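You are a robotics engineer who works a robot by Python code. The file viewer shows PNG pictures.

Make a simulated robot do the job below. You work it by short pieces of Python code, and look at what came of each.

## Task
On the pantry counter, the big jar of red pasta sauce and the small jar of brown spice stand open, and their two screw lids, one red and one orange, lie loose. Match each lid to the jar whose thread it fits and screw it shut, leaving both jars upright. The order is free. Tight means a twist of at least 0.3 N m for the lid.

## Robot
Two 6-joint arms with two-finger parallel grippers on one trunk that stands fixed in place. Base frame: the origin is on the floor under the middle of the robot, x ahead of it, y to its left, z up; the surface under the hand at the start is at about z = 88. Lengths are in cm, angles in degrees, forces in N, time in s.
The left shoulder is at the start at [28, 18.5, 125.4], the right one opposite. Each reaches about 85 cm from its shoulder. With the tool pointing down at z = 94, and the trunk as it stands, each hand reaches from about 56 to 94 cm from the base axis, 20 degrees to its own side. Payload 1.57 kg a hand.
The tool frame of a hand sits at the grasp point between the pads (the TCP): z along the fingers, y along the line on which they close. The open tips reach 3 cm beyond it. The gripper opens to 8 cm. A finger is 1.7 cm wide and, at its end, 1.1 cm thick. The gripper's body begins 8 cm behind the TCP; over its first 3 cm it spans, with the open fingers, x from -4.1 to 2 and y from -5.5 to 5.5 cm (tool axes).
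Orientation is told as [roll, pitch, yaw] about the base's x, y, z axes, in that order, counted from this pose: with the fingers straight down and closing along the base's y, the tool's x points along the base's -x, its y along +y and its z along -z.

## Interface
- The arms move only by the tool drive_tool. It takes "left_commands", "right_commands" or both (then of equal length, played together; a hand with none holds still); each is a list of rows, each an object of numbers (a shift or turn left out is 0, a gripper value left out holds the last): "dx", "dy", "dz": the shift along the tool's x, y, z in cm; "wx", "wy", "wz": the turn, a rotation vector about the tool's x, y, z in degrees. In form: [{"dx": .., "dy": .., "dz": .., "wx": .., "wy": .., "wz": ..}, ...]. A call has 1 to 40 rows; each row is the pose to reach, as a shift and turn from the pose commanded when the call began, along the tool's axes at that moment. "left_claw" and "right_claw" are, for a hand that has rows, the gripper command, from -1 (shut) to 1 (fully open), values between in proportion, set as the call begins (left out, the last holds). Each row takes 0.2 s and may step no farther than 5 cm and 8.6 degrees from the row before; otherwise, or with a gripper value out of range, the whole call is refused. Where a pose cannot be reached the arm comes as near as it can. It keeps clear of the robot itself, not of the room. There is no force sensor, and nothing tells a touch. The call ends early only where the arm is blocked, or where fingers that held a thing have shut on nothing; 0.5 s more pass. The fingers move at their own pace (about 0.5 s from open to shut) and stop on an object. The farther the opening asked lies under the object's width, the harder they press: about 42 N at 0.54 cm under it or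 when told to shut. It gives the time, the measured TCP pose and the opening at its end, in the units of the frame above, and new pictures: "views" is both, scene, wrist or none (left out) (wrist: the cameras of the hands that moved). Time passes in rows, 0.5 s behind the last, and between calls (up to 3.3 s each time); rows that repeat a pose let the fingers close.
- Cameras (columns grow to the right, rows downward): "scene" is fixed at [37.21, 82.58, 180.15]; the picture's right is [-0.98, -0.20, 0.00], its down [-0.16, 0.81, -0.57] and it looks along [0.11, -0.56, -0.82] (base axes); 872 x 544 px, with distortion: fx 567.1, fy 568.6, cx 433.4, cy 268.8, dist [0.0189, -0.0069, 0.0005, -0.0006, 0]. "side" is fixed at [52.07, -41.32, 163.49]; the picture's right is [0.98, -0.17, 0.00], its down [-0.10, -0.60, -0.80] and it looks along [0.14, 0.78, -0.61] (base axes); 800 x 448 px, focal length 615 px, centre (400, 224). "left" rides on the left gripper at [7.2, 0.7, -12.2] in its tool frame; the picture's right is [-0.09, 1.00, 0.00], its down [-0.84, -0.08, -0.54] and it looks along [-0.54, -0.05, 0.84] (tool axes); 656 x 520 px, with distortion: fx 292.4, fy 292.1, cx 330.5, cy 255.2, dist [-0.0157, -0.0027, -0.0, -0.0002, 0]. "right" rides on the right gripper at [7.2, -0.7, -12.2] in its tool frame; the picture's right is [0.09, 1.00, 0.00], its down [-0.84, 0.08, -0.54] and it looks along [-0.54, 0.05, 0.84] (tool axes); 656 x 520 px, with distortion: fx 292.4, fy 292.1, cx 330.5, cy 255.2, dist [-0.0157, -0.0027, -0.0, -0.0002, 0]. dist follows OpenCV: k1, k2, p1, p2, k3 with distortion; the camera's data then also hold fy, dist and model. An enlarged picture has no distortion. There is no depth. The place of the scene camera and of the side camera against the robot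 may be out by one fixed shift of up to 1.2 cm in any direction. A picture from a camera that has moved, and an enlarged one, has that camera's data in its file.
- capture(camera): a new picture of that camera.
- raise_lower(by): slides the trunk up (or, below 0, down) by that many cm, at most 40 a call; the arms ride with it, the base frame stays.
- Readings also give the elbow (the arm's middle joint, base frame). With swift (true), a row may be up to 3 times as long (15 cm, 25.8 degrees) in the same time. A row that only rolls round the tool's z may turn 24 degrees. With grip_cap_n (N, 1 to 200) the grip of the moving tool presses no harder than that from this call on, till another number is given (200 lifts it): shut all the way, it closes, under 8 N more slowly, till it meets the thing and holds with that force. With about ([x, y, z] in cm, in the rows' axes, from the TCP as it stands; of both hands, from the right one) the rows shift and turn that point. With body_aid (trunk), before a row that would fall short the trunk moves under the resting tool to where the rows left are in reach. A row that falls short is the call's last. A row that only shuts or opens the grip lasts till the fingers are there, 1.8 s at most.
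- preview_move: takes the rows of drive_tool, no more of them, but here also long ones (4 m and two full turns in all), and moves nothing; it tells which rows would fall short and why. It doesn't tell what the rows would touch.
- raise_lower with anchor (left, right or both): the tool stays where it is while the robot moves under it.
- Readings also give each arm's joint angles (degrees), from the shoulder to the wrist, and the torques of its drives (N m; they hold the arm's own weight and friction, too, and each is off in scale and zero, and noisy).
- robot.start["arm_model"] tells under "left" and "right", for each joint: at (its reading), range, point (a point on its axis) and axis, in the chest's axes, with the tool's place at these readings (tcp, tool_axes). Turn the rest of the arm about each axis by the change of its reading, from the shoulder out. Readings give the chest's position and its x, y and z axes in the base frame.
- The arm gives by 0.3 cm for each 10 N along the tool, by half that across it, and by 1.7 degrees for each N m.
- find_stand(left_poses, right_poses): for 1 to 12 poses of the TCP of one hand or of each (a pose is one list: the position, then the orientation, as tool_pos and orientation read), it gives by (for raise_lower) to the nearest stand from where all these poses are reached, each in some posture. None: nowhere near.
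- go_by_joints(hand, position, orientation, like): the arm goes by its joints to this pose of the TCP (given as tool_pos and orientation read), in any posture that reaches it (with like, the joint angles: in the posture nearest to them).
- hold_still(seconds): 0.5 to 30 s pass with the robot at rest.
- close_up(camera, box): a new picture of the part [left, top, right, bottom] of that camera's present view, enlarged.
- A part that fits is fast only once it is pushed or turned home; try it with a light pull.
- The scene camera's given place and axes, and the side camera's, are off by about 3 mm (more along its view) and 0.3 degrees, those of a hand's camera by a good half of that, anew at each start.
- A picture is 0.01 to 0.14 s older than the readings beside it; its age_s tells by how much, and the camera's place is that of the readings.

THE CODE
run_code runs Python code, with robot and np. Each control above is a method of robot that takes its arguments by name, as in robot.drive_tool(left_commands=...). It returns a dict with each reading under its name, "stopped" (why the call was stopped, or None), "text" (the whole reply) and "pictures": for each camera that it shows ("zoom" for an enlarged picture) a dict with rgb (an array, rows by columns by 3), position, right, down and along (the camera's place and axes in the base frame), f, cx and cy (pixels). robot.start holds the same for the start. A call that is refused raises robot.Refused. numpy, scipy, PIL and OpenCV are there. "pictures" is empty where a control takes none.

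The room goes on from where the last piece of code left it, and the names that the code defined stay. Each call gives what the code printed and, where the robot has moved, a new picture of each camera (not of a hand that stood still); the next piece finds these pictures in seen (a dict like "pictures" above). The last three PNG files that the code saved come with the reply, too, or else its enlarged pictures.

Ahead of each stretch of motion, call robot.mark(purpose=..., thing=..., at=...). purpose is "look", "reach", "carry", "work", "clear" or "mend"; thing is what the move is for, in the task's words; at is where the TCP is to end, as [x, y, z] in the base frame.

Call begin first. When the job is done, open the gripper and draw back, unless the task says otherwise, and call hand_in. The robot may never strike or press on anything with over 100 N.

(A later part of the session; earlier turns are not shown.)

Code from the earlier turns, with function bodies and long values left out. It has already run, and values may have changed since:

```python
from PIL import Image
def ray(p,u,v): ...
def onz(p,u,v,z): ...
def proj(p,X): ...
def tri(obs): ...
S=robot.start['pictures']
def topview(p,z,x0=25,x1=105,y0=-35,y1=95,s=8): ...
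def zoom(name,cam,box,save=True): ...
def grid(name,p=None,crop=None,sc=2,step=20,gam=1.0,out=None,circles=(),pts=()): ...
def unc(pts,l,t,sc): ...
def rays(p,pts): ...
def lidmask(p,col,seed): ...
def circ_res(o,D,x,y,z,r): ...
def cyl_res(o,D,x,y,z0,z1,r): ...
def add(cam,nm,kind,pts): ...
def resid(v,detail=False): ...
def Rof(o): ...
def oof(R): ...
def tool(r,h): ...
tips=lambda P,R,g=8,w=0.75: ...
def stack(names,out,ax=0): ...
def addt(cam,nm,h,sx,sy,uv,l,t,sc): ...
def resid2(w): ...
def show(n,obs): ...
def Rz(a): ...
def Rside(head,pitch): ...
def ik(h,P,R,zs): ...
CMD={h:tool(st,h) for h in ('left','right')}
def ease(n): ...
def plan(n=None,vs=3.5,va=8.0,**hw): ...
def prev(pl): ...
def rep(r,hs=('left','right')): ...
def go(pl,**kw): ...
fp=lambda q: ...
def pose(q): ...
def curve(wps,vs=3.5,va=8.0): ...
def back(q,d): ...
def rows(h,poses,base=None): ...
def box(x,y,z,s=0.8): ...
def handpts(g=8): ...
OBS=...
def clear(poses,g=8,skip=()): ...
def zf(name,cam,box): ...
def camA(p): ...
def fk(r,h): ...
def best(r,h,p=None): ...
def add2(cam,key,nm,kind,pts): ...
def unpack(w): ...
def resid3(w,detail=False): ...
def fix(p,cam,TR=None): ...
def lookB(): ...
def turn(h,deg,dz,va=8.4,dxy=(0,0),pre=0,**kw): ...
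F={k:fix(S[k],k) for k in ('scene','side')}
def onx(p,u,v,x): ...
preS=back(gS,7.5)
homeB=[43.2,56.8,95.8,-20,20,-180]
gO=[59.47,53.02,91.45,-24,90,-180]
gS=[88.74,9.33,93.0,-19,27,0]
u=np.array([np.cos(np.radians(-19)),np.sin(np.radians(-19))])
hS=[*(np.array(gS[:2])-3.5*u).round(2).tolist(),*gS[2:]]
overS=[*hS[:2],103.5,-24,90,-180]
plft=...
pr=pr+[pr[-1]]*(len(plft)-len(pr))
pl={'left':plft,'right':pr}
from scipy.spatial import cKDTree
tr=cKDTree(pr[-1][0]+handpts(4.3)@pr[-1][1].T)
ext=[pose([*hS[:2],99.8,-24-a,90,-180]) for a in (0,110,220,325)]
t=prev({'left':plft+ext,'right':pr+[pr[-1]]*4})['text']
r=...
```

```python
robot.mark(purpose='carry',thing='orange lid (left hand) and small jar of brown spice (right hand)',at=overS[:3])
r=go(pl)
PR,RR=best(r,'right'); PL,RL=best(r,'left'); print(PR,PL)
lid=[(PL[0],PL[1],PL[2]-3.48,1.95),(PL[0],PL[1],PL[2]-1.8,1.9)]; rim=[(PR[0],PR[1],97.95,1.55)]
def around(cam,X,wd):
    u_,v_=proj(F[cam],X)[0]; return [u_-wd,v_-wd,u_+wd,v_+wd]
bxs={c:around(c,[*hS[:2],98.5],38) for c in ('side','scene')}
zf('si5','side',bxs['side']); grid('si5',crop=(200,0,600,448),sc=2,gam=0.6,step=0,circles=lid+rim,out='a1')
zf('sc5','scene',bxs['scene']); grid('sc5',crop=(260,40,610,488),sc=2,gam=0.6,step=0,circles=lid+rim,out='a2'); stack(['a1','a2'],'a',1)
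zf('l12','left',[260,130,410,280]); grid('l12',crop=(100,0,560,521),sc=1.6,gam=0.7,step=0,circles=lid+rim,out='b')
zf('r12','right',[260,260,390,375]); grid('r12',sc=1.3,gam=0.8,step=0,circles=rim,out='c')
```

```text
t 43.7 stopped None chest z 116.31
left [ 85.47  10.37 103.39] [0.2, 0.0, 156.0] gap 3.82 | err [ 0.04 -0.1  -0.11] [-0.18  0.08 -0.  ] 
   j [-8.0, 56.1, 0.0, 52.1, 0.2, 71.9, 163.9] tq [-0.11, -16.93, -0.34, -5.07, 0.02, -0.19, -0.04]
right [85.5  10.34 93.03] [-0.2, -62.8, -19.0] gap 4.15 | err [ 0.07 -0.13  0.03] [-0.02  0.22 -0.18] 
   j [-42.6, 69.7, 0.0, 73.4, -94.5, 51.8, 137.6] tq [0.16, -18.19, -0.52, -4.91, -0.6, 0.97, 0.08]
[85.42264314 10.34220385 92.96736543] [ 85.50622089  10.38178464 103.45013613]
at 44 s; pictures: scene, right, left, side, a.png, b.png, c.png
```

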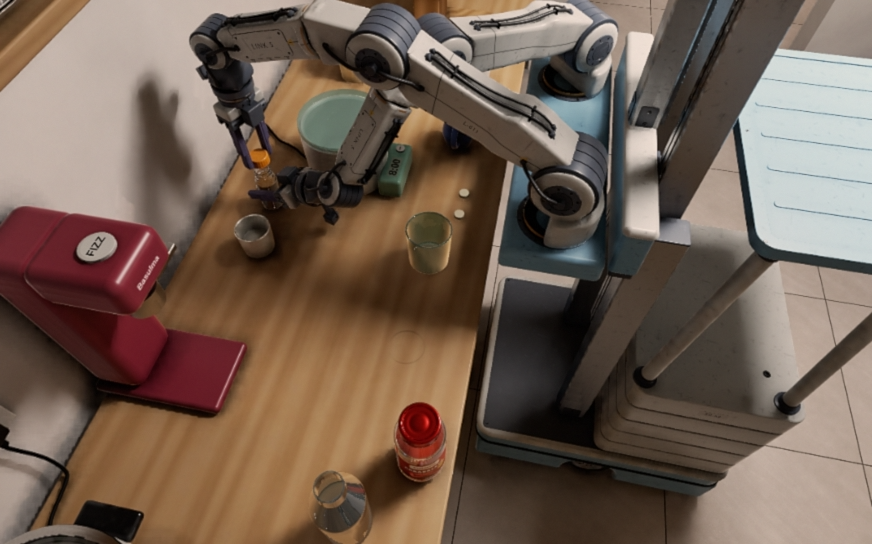

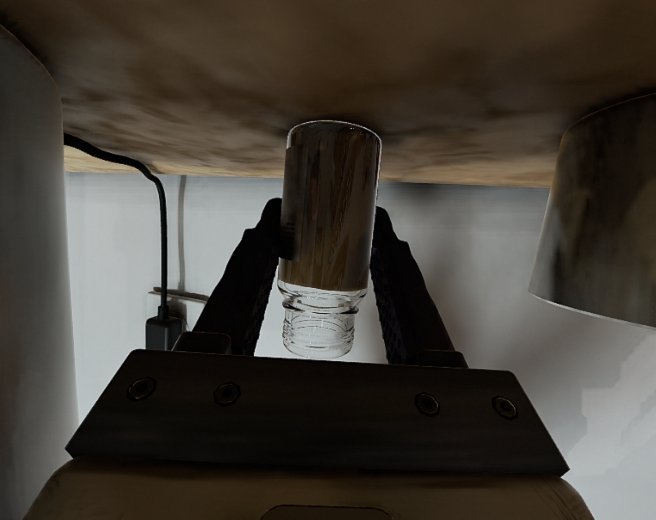

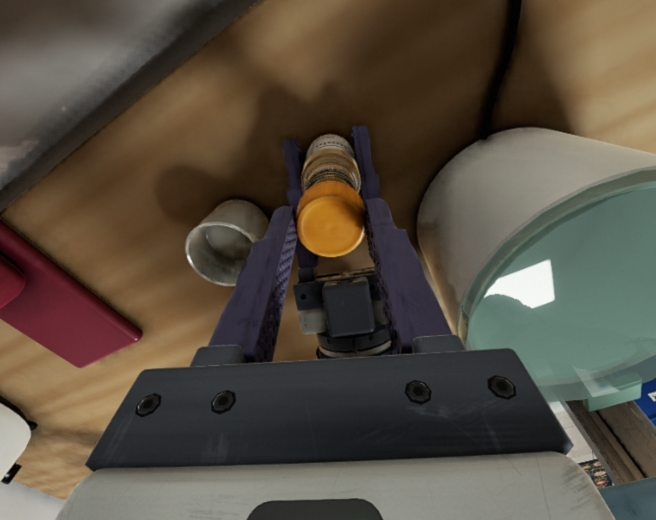

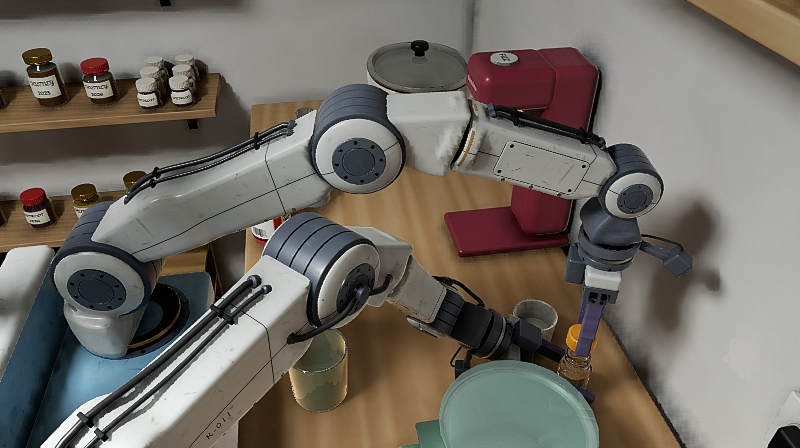

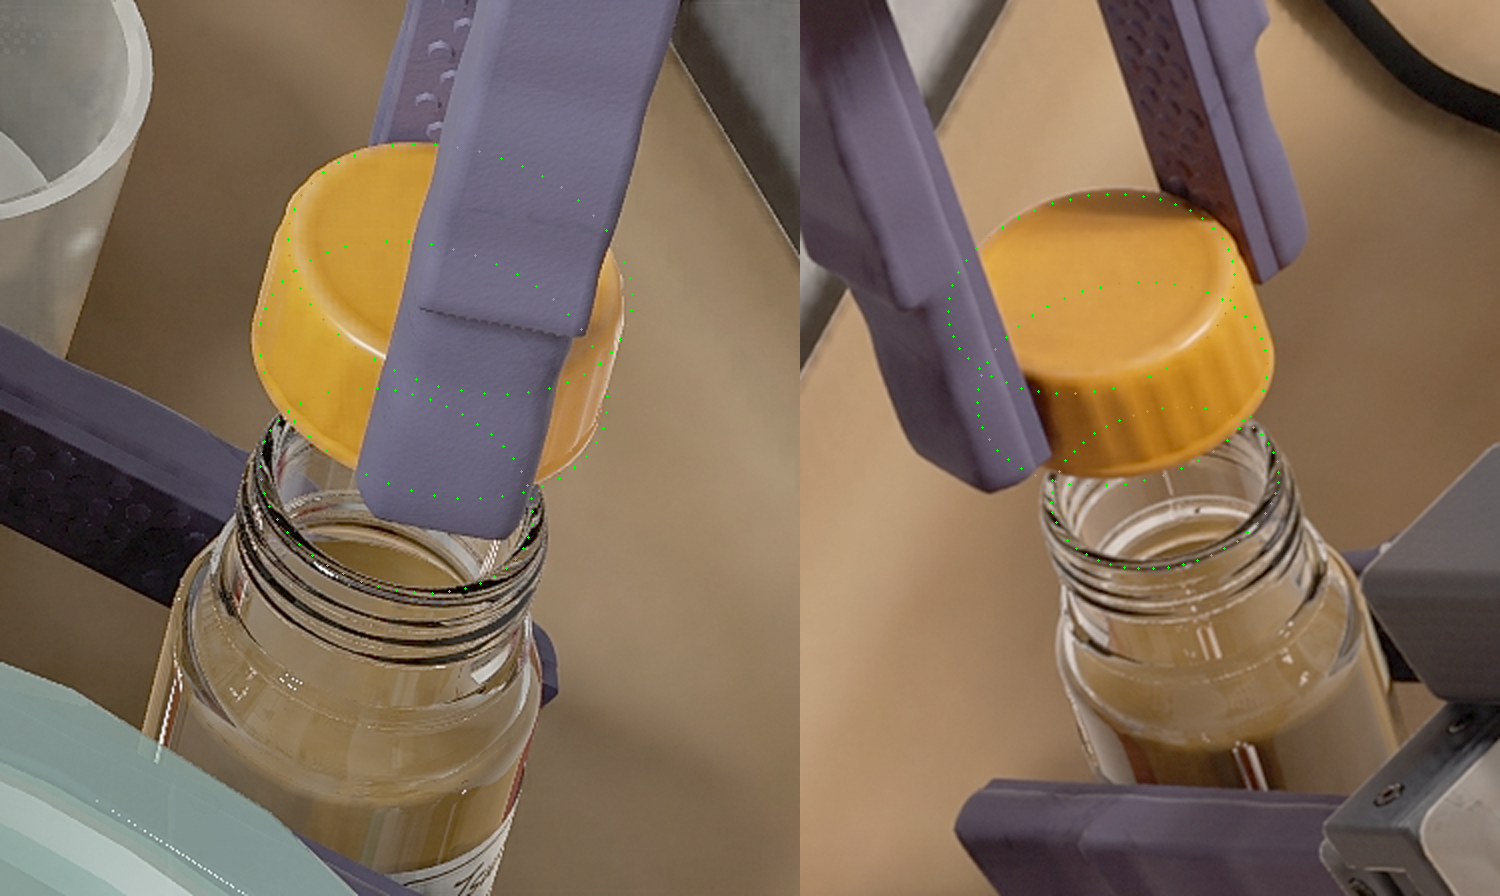

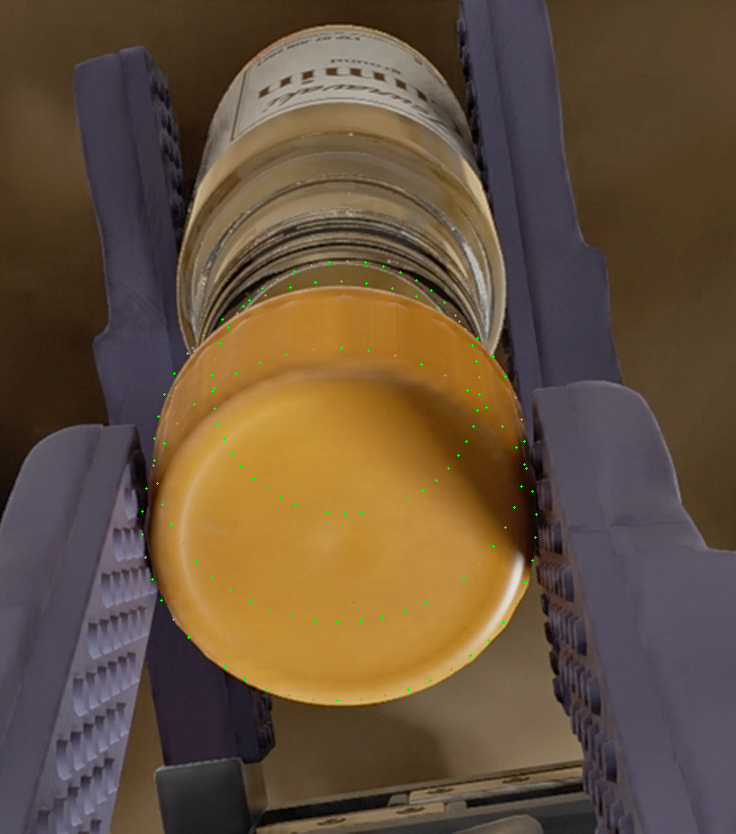

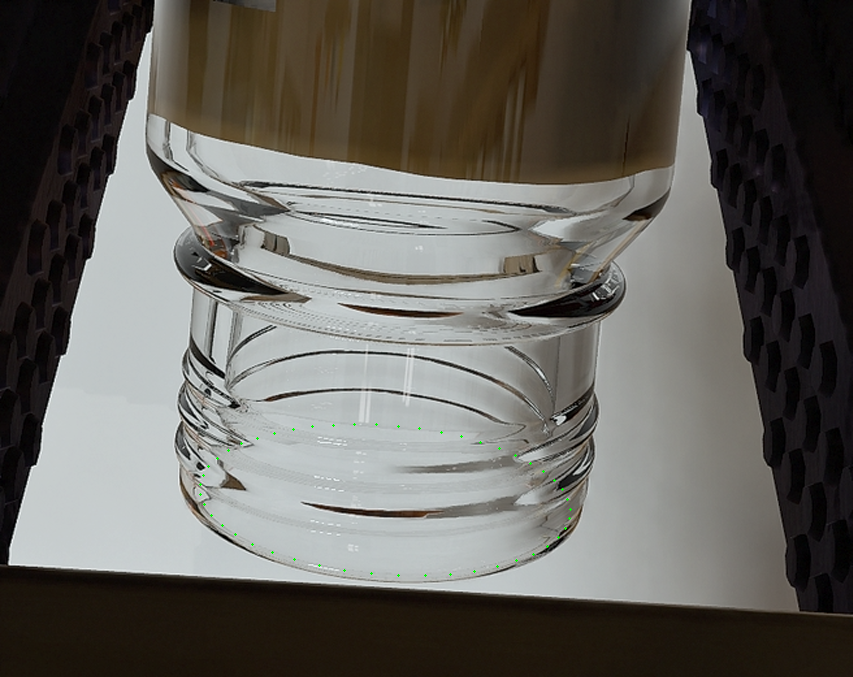

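```python
onS=[85.41,10.46,100.2,-24,90,-180]
robot.mark(purpose='carry',thing='orange lid',at=onS[:3])
r=go(plan(vs=0.8,left=[overS,onS])); QQ={'left':list(onS),'right':list(hS)}
def lookS(tag=''):
    PL,RL=best(r,'left'); print('best left',PL.round(2),(PL-CMD['left'][0]).round(2))
    zf('sc5'+tag,'scene',bxs['scene']); grid('sc5'+tag,crop=(300,130,610,478),sc=1.5,gam=0.6,step=0,out='a1')
    zf('r12'+tag,'right',[260,260,390,375]); grid('r12'+tag,sc=1,gam=0.6,step=20,out='a2')
    zf('l12'+tag,'left',[260,130,410,280]); grid('l12'+tag,crop=(150,0,500,521),sc=1,gam=0.7,step=0,out='a3'); stack(['a1','a2','a3'],'a',1)
lookS('a')
```

```text
t 45.4 stopped None chest z 116.31
left [ 85.49  10.4  100.34] [0.1, 0.1, 156.0] gap 3.82 | err [ 0.08 -0.06  0.14] [-0.13 -0.05 -0.  ] 
   j [-8.0, 58.0, 0.0, 54.7, 0.2, 67.2, 163.9] tq [0.2, -16.03, -0.21, -5.03, -0.04, 0.4, -0.03]
right [85.48 10.37 93.03] [-0.2, -62.6, -18.9] gap 4.16 | err [ 0.05 -0.1   0.03] [ 0.04  0.41 -0.08] 
   j [-42.6, 69.7, 0.0, 73.3, -94.3, 51.8, 137.4] tq [0.72, -18.51, -0.61, -4.77, -0.71, 1.27, 0.14]
best left [ 85.56  10.38 100.31] [ 0.15 -0.08  0.11]
at 45 s; pictures: scene, left, side, a.png
```

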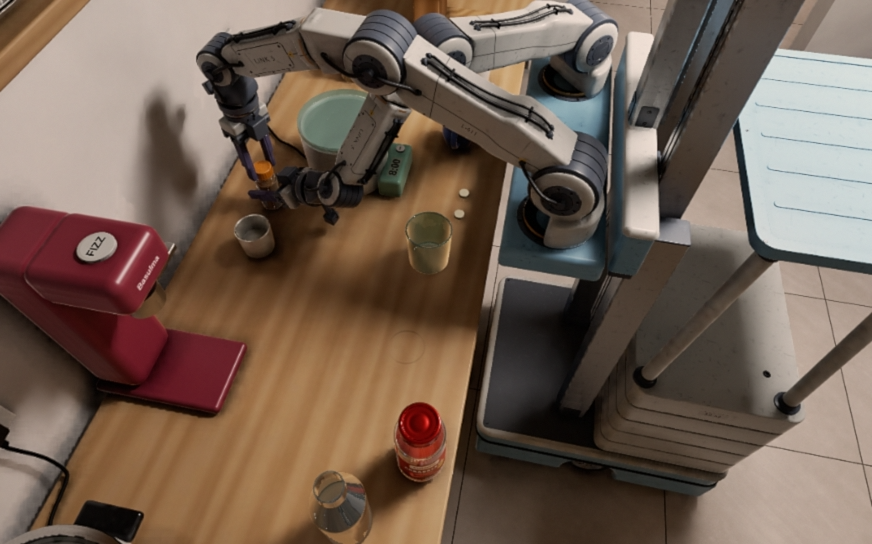

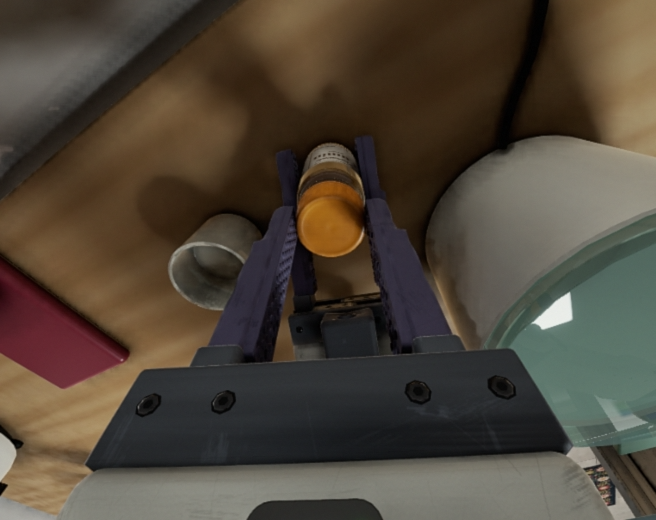

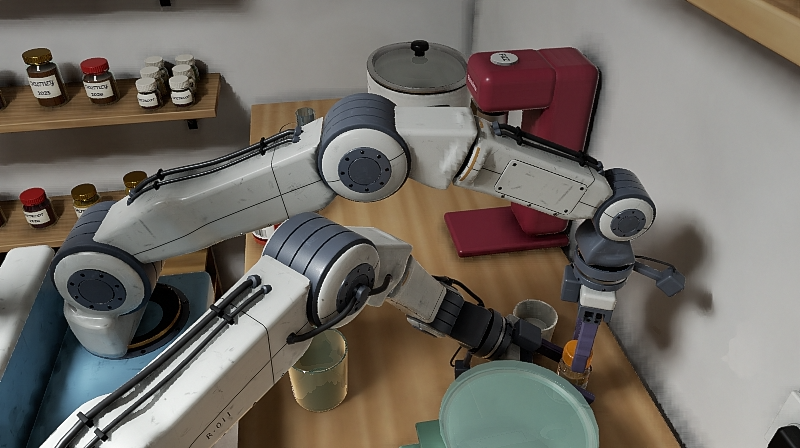

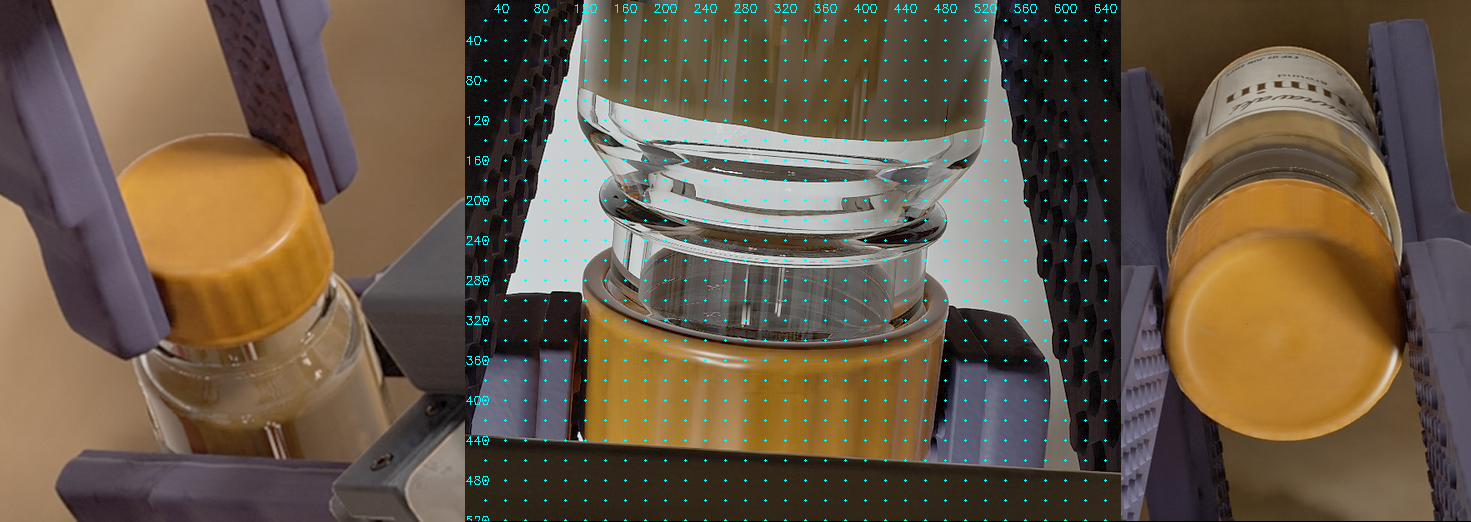

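```python
sw=[pose([*onS[:2],99.7,-24-a,90,-180]) for a in range(0,331,10)]
print(clear(sw,3.9,('small','or')),min(float(tr.query(P+handpts(3.9)@R.T)[0].min()) for P,R in sw))
robot.mark(purpose='work',thing='orange lid',at=[85.41,10.46,99.85])
r=turn('left',225,-0.2,pre=-0.1,grip_cap_n=30)
for deg in (42,25,20,18):
    if r['stopped'] or r['left_joint torques'][6]<-0.5: break
    r=turn('left',deg,-0.32*deg/360)
print(QQ); lookS('b')
```

```text
{'cooker': (5.77, 22), 'cup': (5.83, 13), 'wall': (2.29, 32)} 1.1814881081231416
t 51.3 stopped None chest z 116.32
left [ 85.48  10.41 100.18] [0.1, 0.0, -68.9] gap 3.84 | err [ 0.07 -0.05  0.28] [ 0.04 -0.09  0.1 ] 
   j [-8.1, 58.0, 0.0, 55.3, -0.1, 66.5, -60.9] tq [0.13, -14.68, -0.33, -3.96, -0.16, -0.5, -0.07]
right [85.52 10.29 93.02] [-0.2, -62.6, -18.9] gap 4.16 | err [ 0.09 -0.18  0.02] [ 0.04  0.41 -0.08] 
   j [-42.5, 69.7, 0.0, 73.2, -94.1, 51.7, 137.2] tq [-0.05, -18.68, -0.71, -4.54, -0.47, 1.5, 0.11]
t 52.8 stopped None chest z 116.31
left [ 85.49  10.4  100.14] [0.4, 0.1, -110.2] gap 3.84 | err [ 0.08 -0.06  0.28] [-0.05 -0.41  0.8 ] 
   j [-8.1, 57.9, 0.0, 55.5, -0.1, 66.3, -102.1] tq [-0.19, -15.33, -0.16, -4.69, -0.45, -0.27, -0.43]
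right [85.47 10.28 92.98] [-0.2, -62.7, -19.5] gap 4.16 | err [ 0.04 -0.19 -0.02] [ 0.01  0.31 -0.68] 
   j [-42.6, 69.8, 0.0, 73.1, -93.8, 52.0, 137.2] tq [-0.66, -19.1, -0.71, -4.69, -1.17, 1.05, -0.03]
t 54.4 stopped None chest z 116.31
left [85.35 10.38 99.88] [0.1, 0.1, -134.5] gap 3.81 | err [-0.06 -0.08  0.04] [-0.   -0.14  1.5 ] 
   j [-8.0, 58.1, 0.0, 55.2, 0.1, 66.7, -126.5] tq [-0.69, -15.55, -0.35, -4.5, -0.38, -0.19, -0.91]
right [85.42 10.28 92.99] [-0.3, -63.0, -20.0] gap 4.16 | err [-0.01 -0.19 -0.01] [-0.13  0.05 -1.27] 
   j [-42.8, 70.2, 0.0, 72.5, -93.2, 52.8, 137.0] tq [-1.28, -19.33, -0.65, -5.41, -1.5, 0.43, -0.28]
{'left': [85.41, 10.46, 99.84044444444444, -316.0, 90.0, -180.0], 'right': [85.43, 10.47, 93.0, -19, 27, 0]}
best left [85.46 10.38 99.93] [ 0.05 -0.08  0.09]
at 54 s; pictures: scene, left, side, a.png
```

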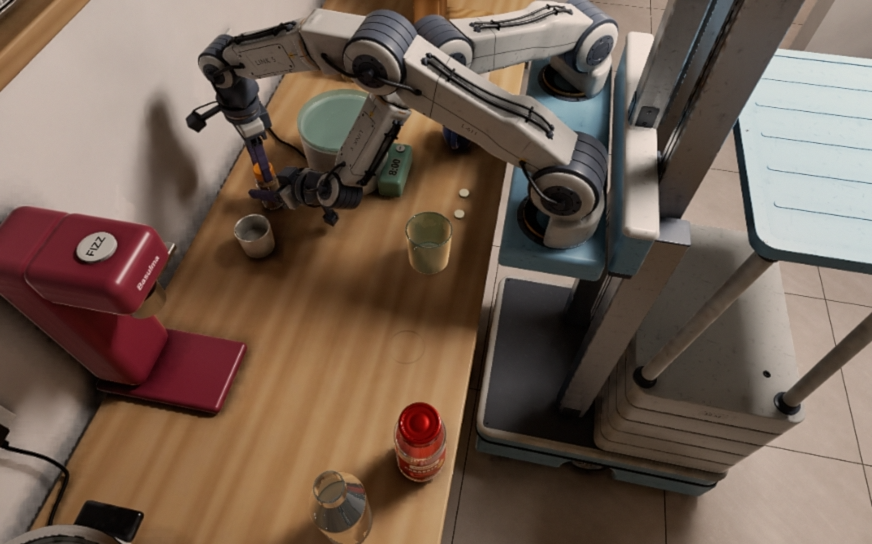

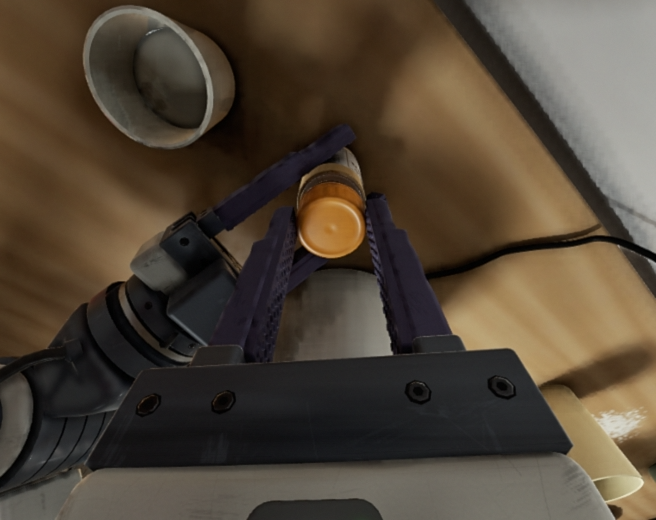

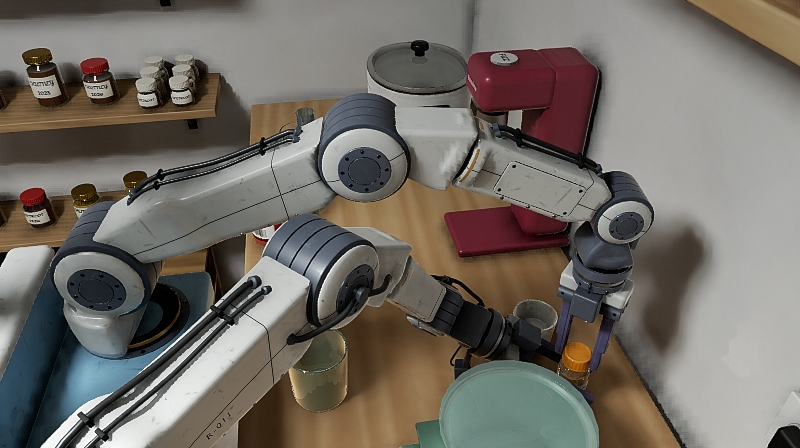

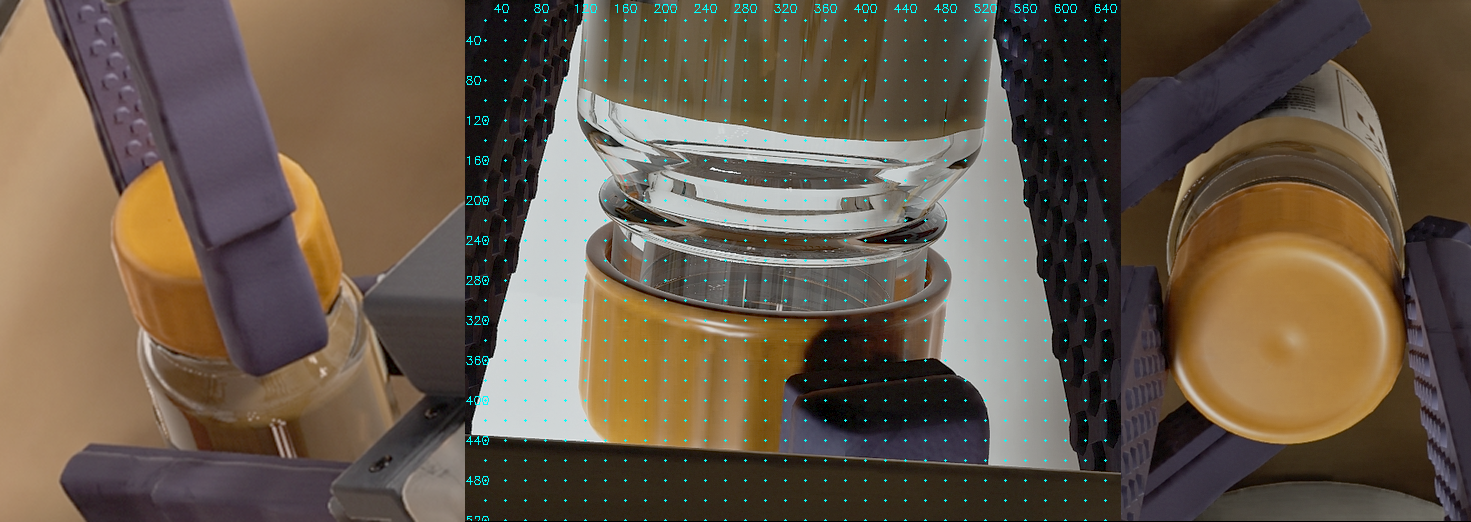

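```python
q=list(QQ['left']); q[2]+=0.45; QQ['left']=q
r=go({'left':[pose(q)]}); lookS('c')
```

```text
t 55.2 stopped None chest z 116.31
left [ 85.39  10.41 100.1 ] [0.0, 0.0, -134.7] gap 3.81 | err [-0.02 -0.05 -0.19] [0.  0.  1.3] 
   j [-8.0, 58.0, 0.0, 55.2, 0.1, 66.9, -126.8] tq [-0.65, -18.88, -0.22, -6.55, -0.42, -0.18, -1.06]
right [85.37 10.13 93.11] [-0.2, -63.0, -19.8] gap 4.16 | err [-0.06 -0.34  0.11] [-0.09  0.03 -0.98] 
   j [-42.8, 69.8, 0.0, 73.1, -93.6, 52.5, 137.3] tq [-0.56, -16.63, -0.58, -2.88, -1.02, -0.19, -0.31]
best left [ 85.42  10.42 100.06] [ 0.01 -0.04 -0.23]
at 55 s; pictures: scene, side, a.png
```

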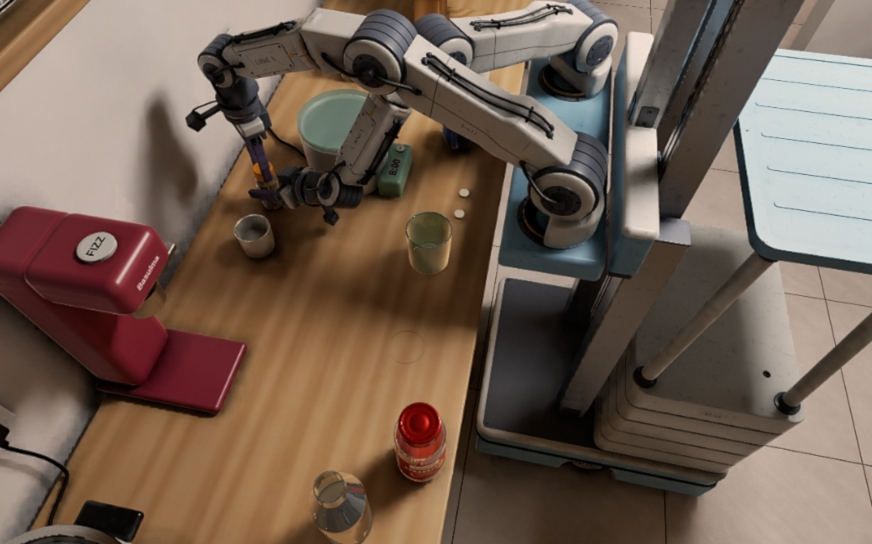

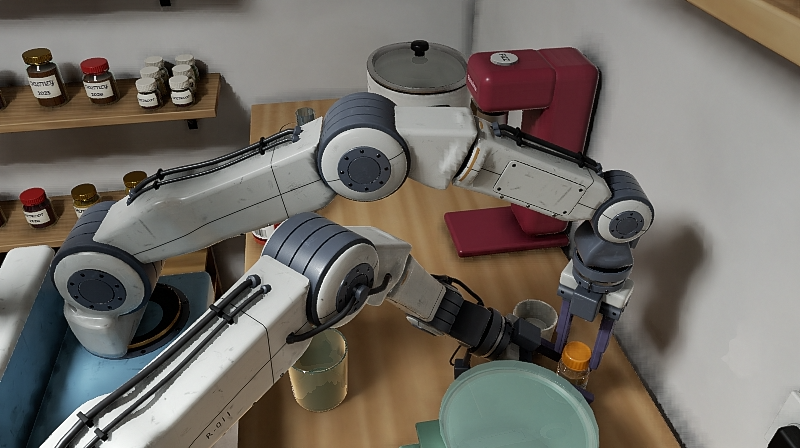

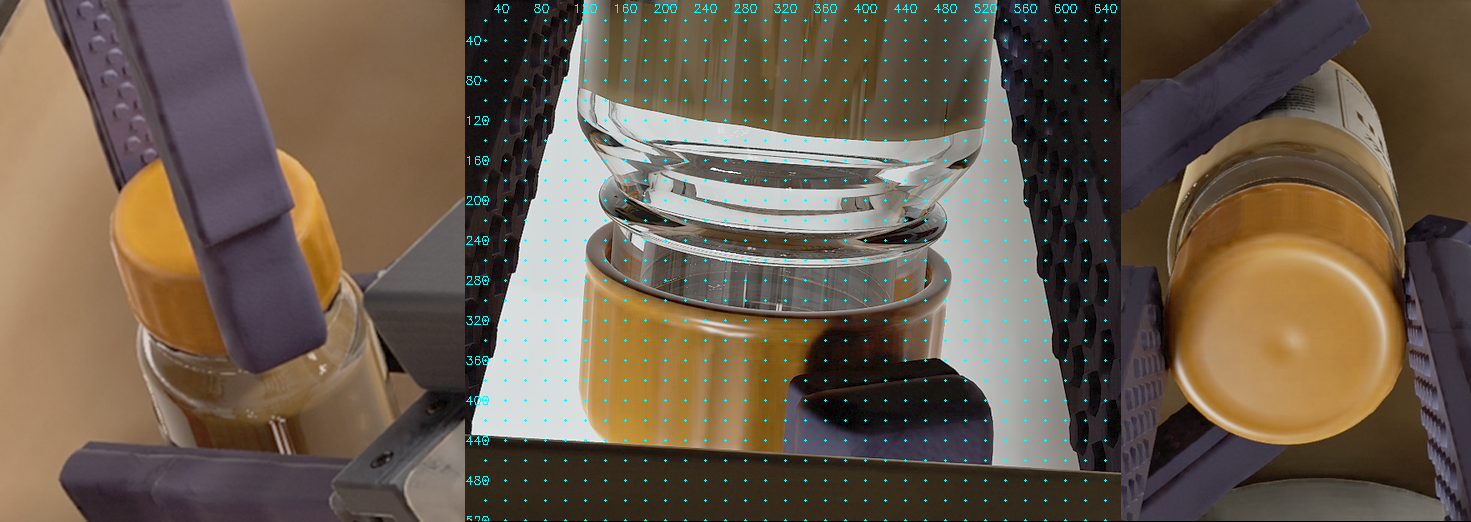

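```python
q0=list(QQ['left']); o=q0[3:]
endL=[66,31,113,*o]
plft=[pose(q0)]*2+plan(vs=3.0,left=[q0,[85.2,10.7,105,*o],[78,19,111,*o],endL])['left']
OBS.pop('or',None); OBS['small']=(85.45,10.36,2.18,98.3)
endR=back(hS,15); endR[2]+=4
pr=[pose(hS)]*3+plan(vs=2.0,right=[hS,back(hS,7),endR])['right']
print(clear(plft,5.2),[round(float(tr.query(P+handpts(5.2)@R.T)[0].min()),1) for P,R in plft]); print(clear(pr,6.8))
assert prev({'left':plft})['text'].startswith('every')
robot.mark(purpose='clear',thing='orange lid',at=endL[:3])
r=go({'left':plft},left_claw=0.3)
assert not r['stopped'] and prev({'right':pr})['text'].startswith('every')
robot.mark(purpose='clear',thing='small jar of brown spice',at=endR[:3])
r=go({'right':pr},right_claw=0.7)
zf('e1','scene',[365,385,485,495]); grid('e1',crop=(200,0,680,545),sc=1,gam=0.8,step=0,out='a1')
zf('e2','scene',around('scene',[85.4,10.4,94],40)); grid('e2',crop=(220,0,660,545),sc=1,gam=0.7,step=0,out='a2')
zf('e3','side',around('side',[85.4,10.4,94],45)); grid('e3',crop=(200,0,600,448),sc=1.2,gam=0.7,step=0,out='a3'); stack(['a1','a2','a3'],'a',1)
now=robot.capture(camera='scene')['pictures']['scene']['rgb']
Image.fromarray(((now.astype(float)+S['scene']['rgb'])/2).astype(np.uint8)).resize((1308,816)).save('b.png')
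```

```text
{'small': (0.31, 2), 'cup': (5.99, 0), 'wall': (3.66, 1)} [1.1, 1.1, 1.4, 1.5, 2.9, 3.7, 3.9, 4.6, 5.6, 4.9, 5.2, 5.4, 5.5, 6.2, 7.2, 7.5]
{'small': (1.12, 0), 'cooker': (1.87, 0), 'glass': (3.04, 10), 'cup': (2.15, 5), 'table': (1.22, 0)}
every row is in reach
t 59.1 stopped None chest z 116.31
left [ 65.87  31.11 113.03] [0.1, 0.1, -135.9] gap 5.2 | err [-0.13  0.11  0.03] [-0.   -0.14  0.1 ] 
   j [18.4, 16.7, 0.0, 103.0, 0.1, 60.3, -154.4] tq [0.0, -9.56, -0.15, -5.14, -0.1, 0.0, -0.02]
right [85.36 10.35 92.96] [0.0, -62.9, -18.6] gap 4.16 | err [-0.07 -0.12 -0.04] [0.03 0.09 0.4 ] 
   j [-42.5, 69.4, 0.0, 74.3, -95.6, 51.6, 138.5] tq [0.05, -17.26, -0.53, -3.92, -0.37, 0.77, 0.09]
every row is in reach
t 62.8 stopped None chest z 116.31
left [ 65.88  31.11 113.03] [0.0, 0.1, -136.0] gap 5.2 | err [-0.12  0.11  0.03] [ 0.07 -0.07 -0.  ] 
   j [18.3, 16.7, 0.0, 102.9, 0.1, 60.4, -154.3] tq [-0.34, -10.28, -0.4, -4.87, -0.01, -0.12, -0.01]
right [ 72.62  14.78 103.81] [-0.1, -62.9, -19.1] gap 6.77 | err [-0.17 -0.04  0.  ] [-0.01  0.11 -0.19] 
   j [-57.1, 48.9, 0.0, 94.3, -83.2, 60.5, 138.0] tq [-0.09, -16.14, -0.69, -3.9, -0.51, 0.94, 0.03]
at 63 s; pictures: scene, right, left, side, a.png, b.png
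```

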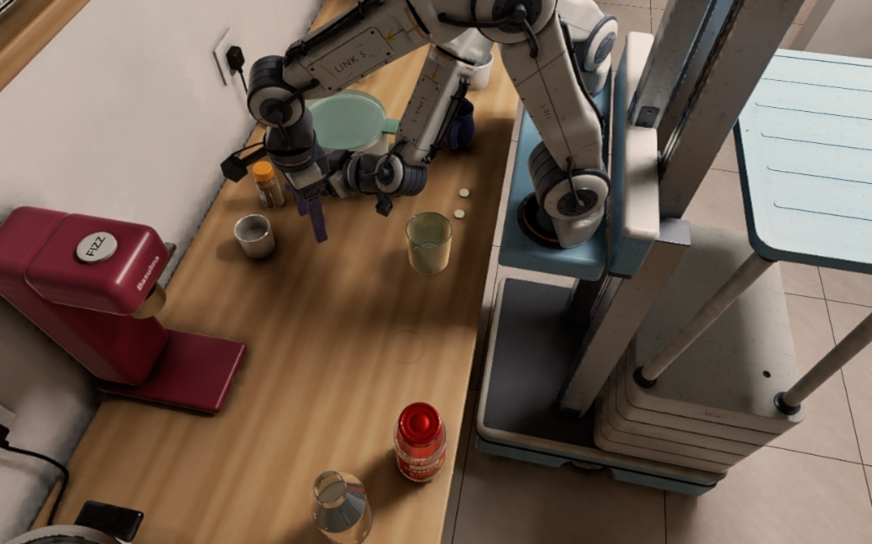

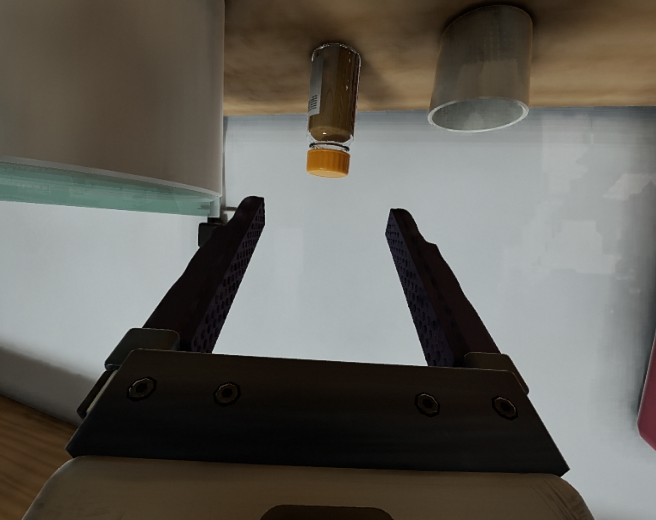

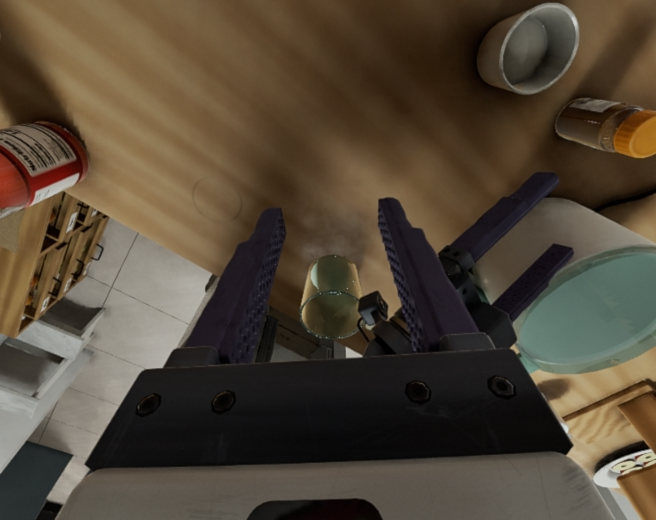

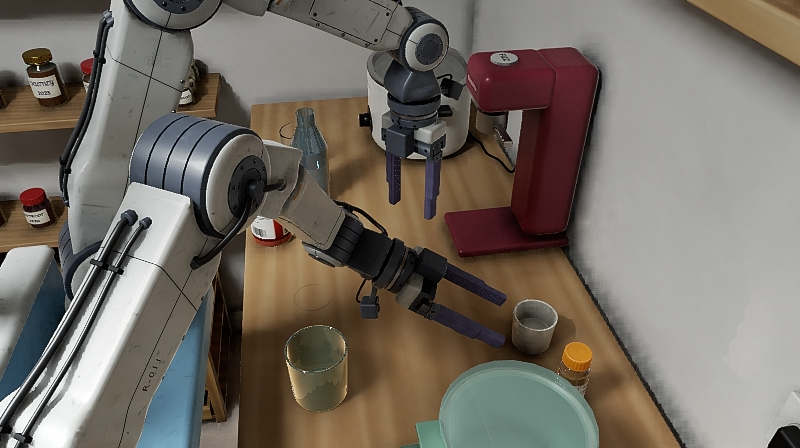

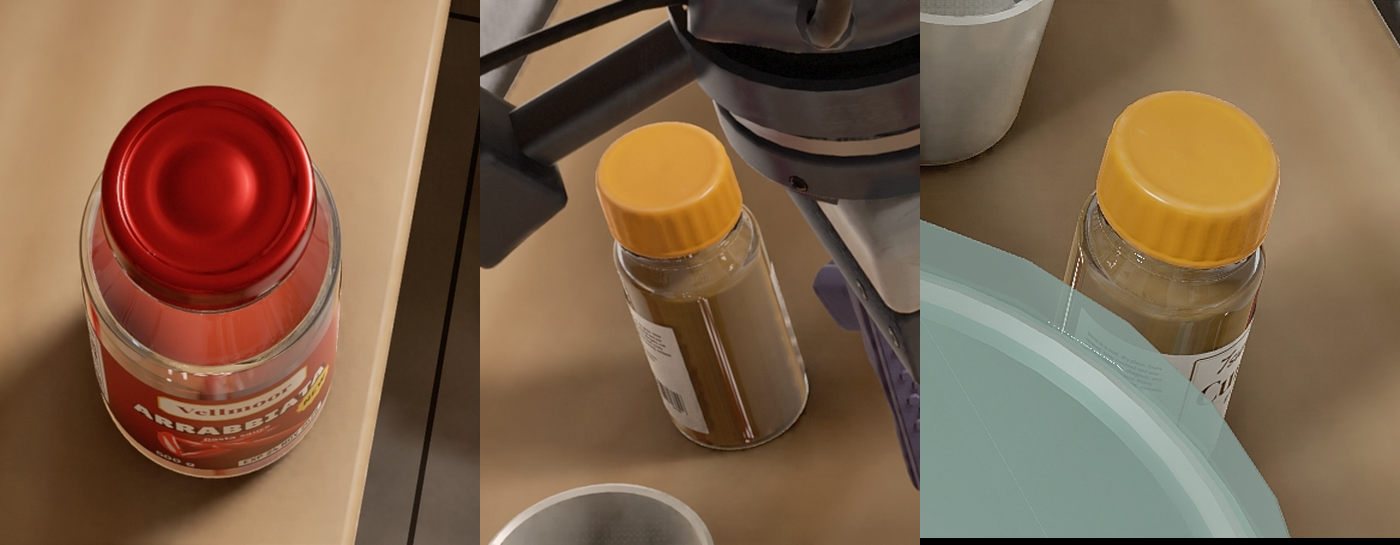

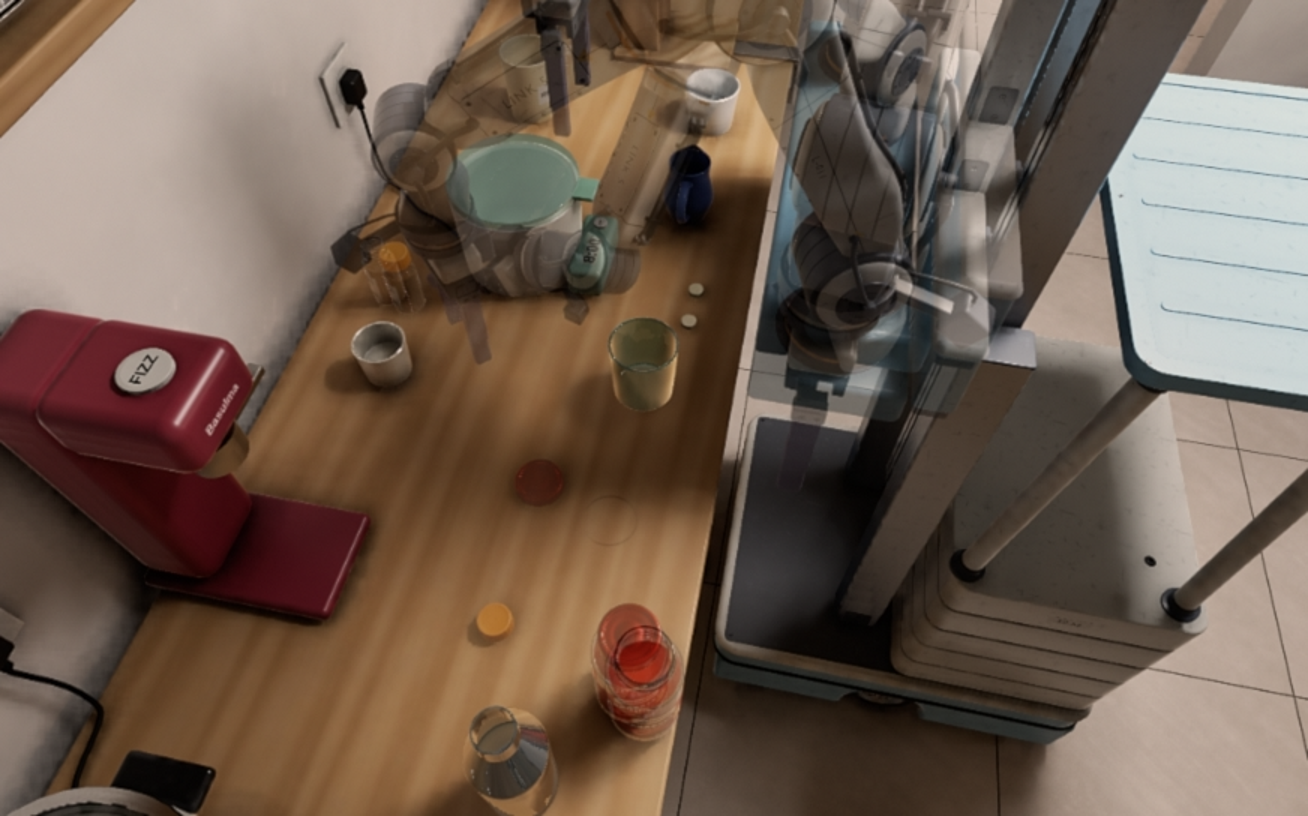

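Request:
hand_in()

```text
Handed in.
```

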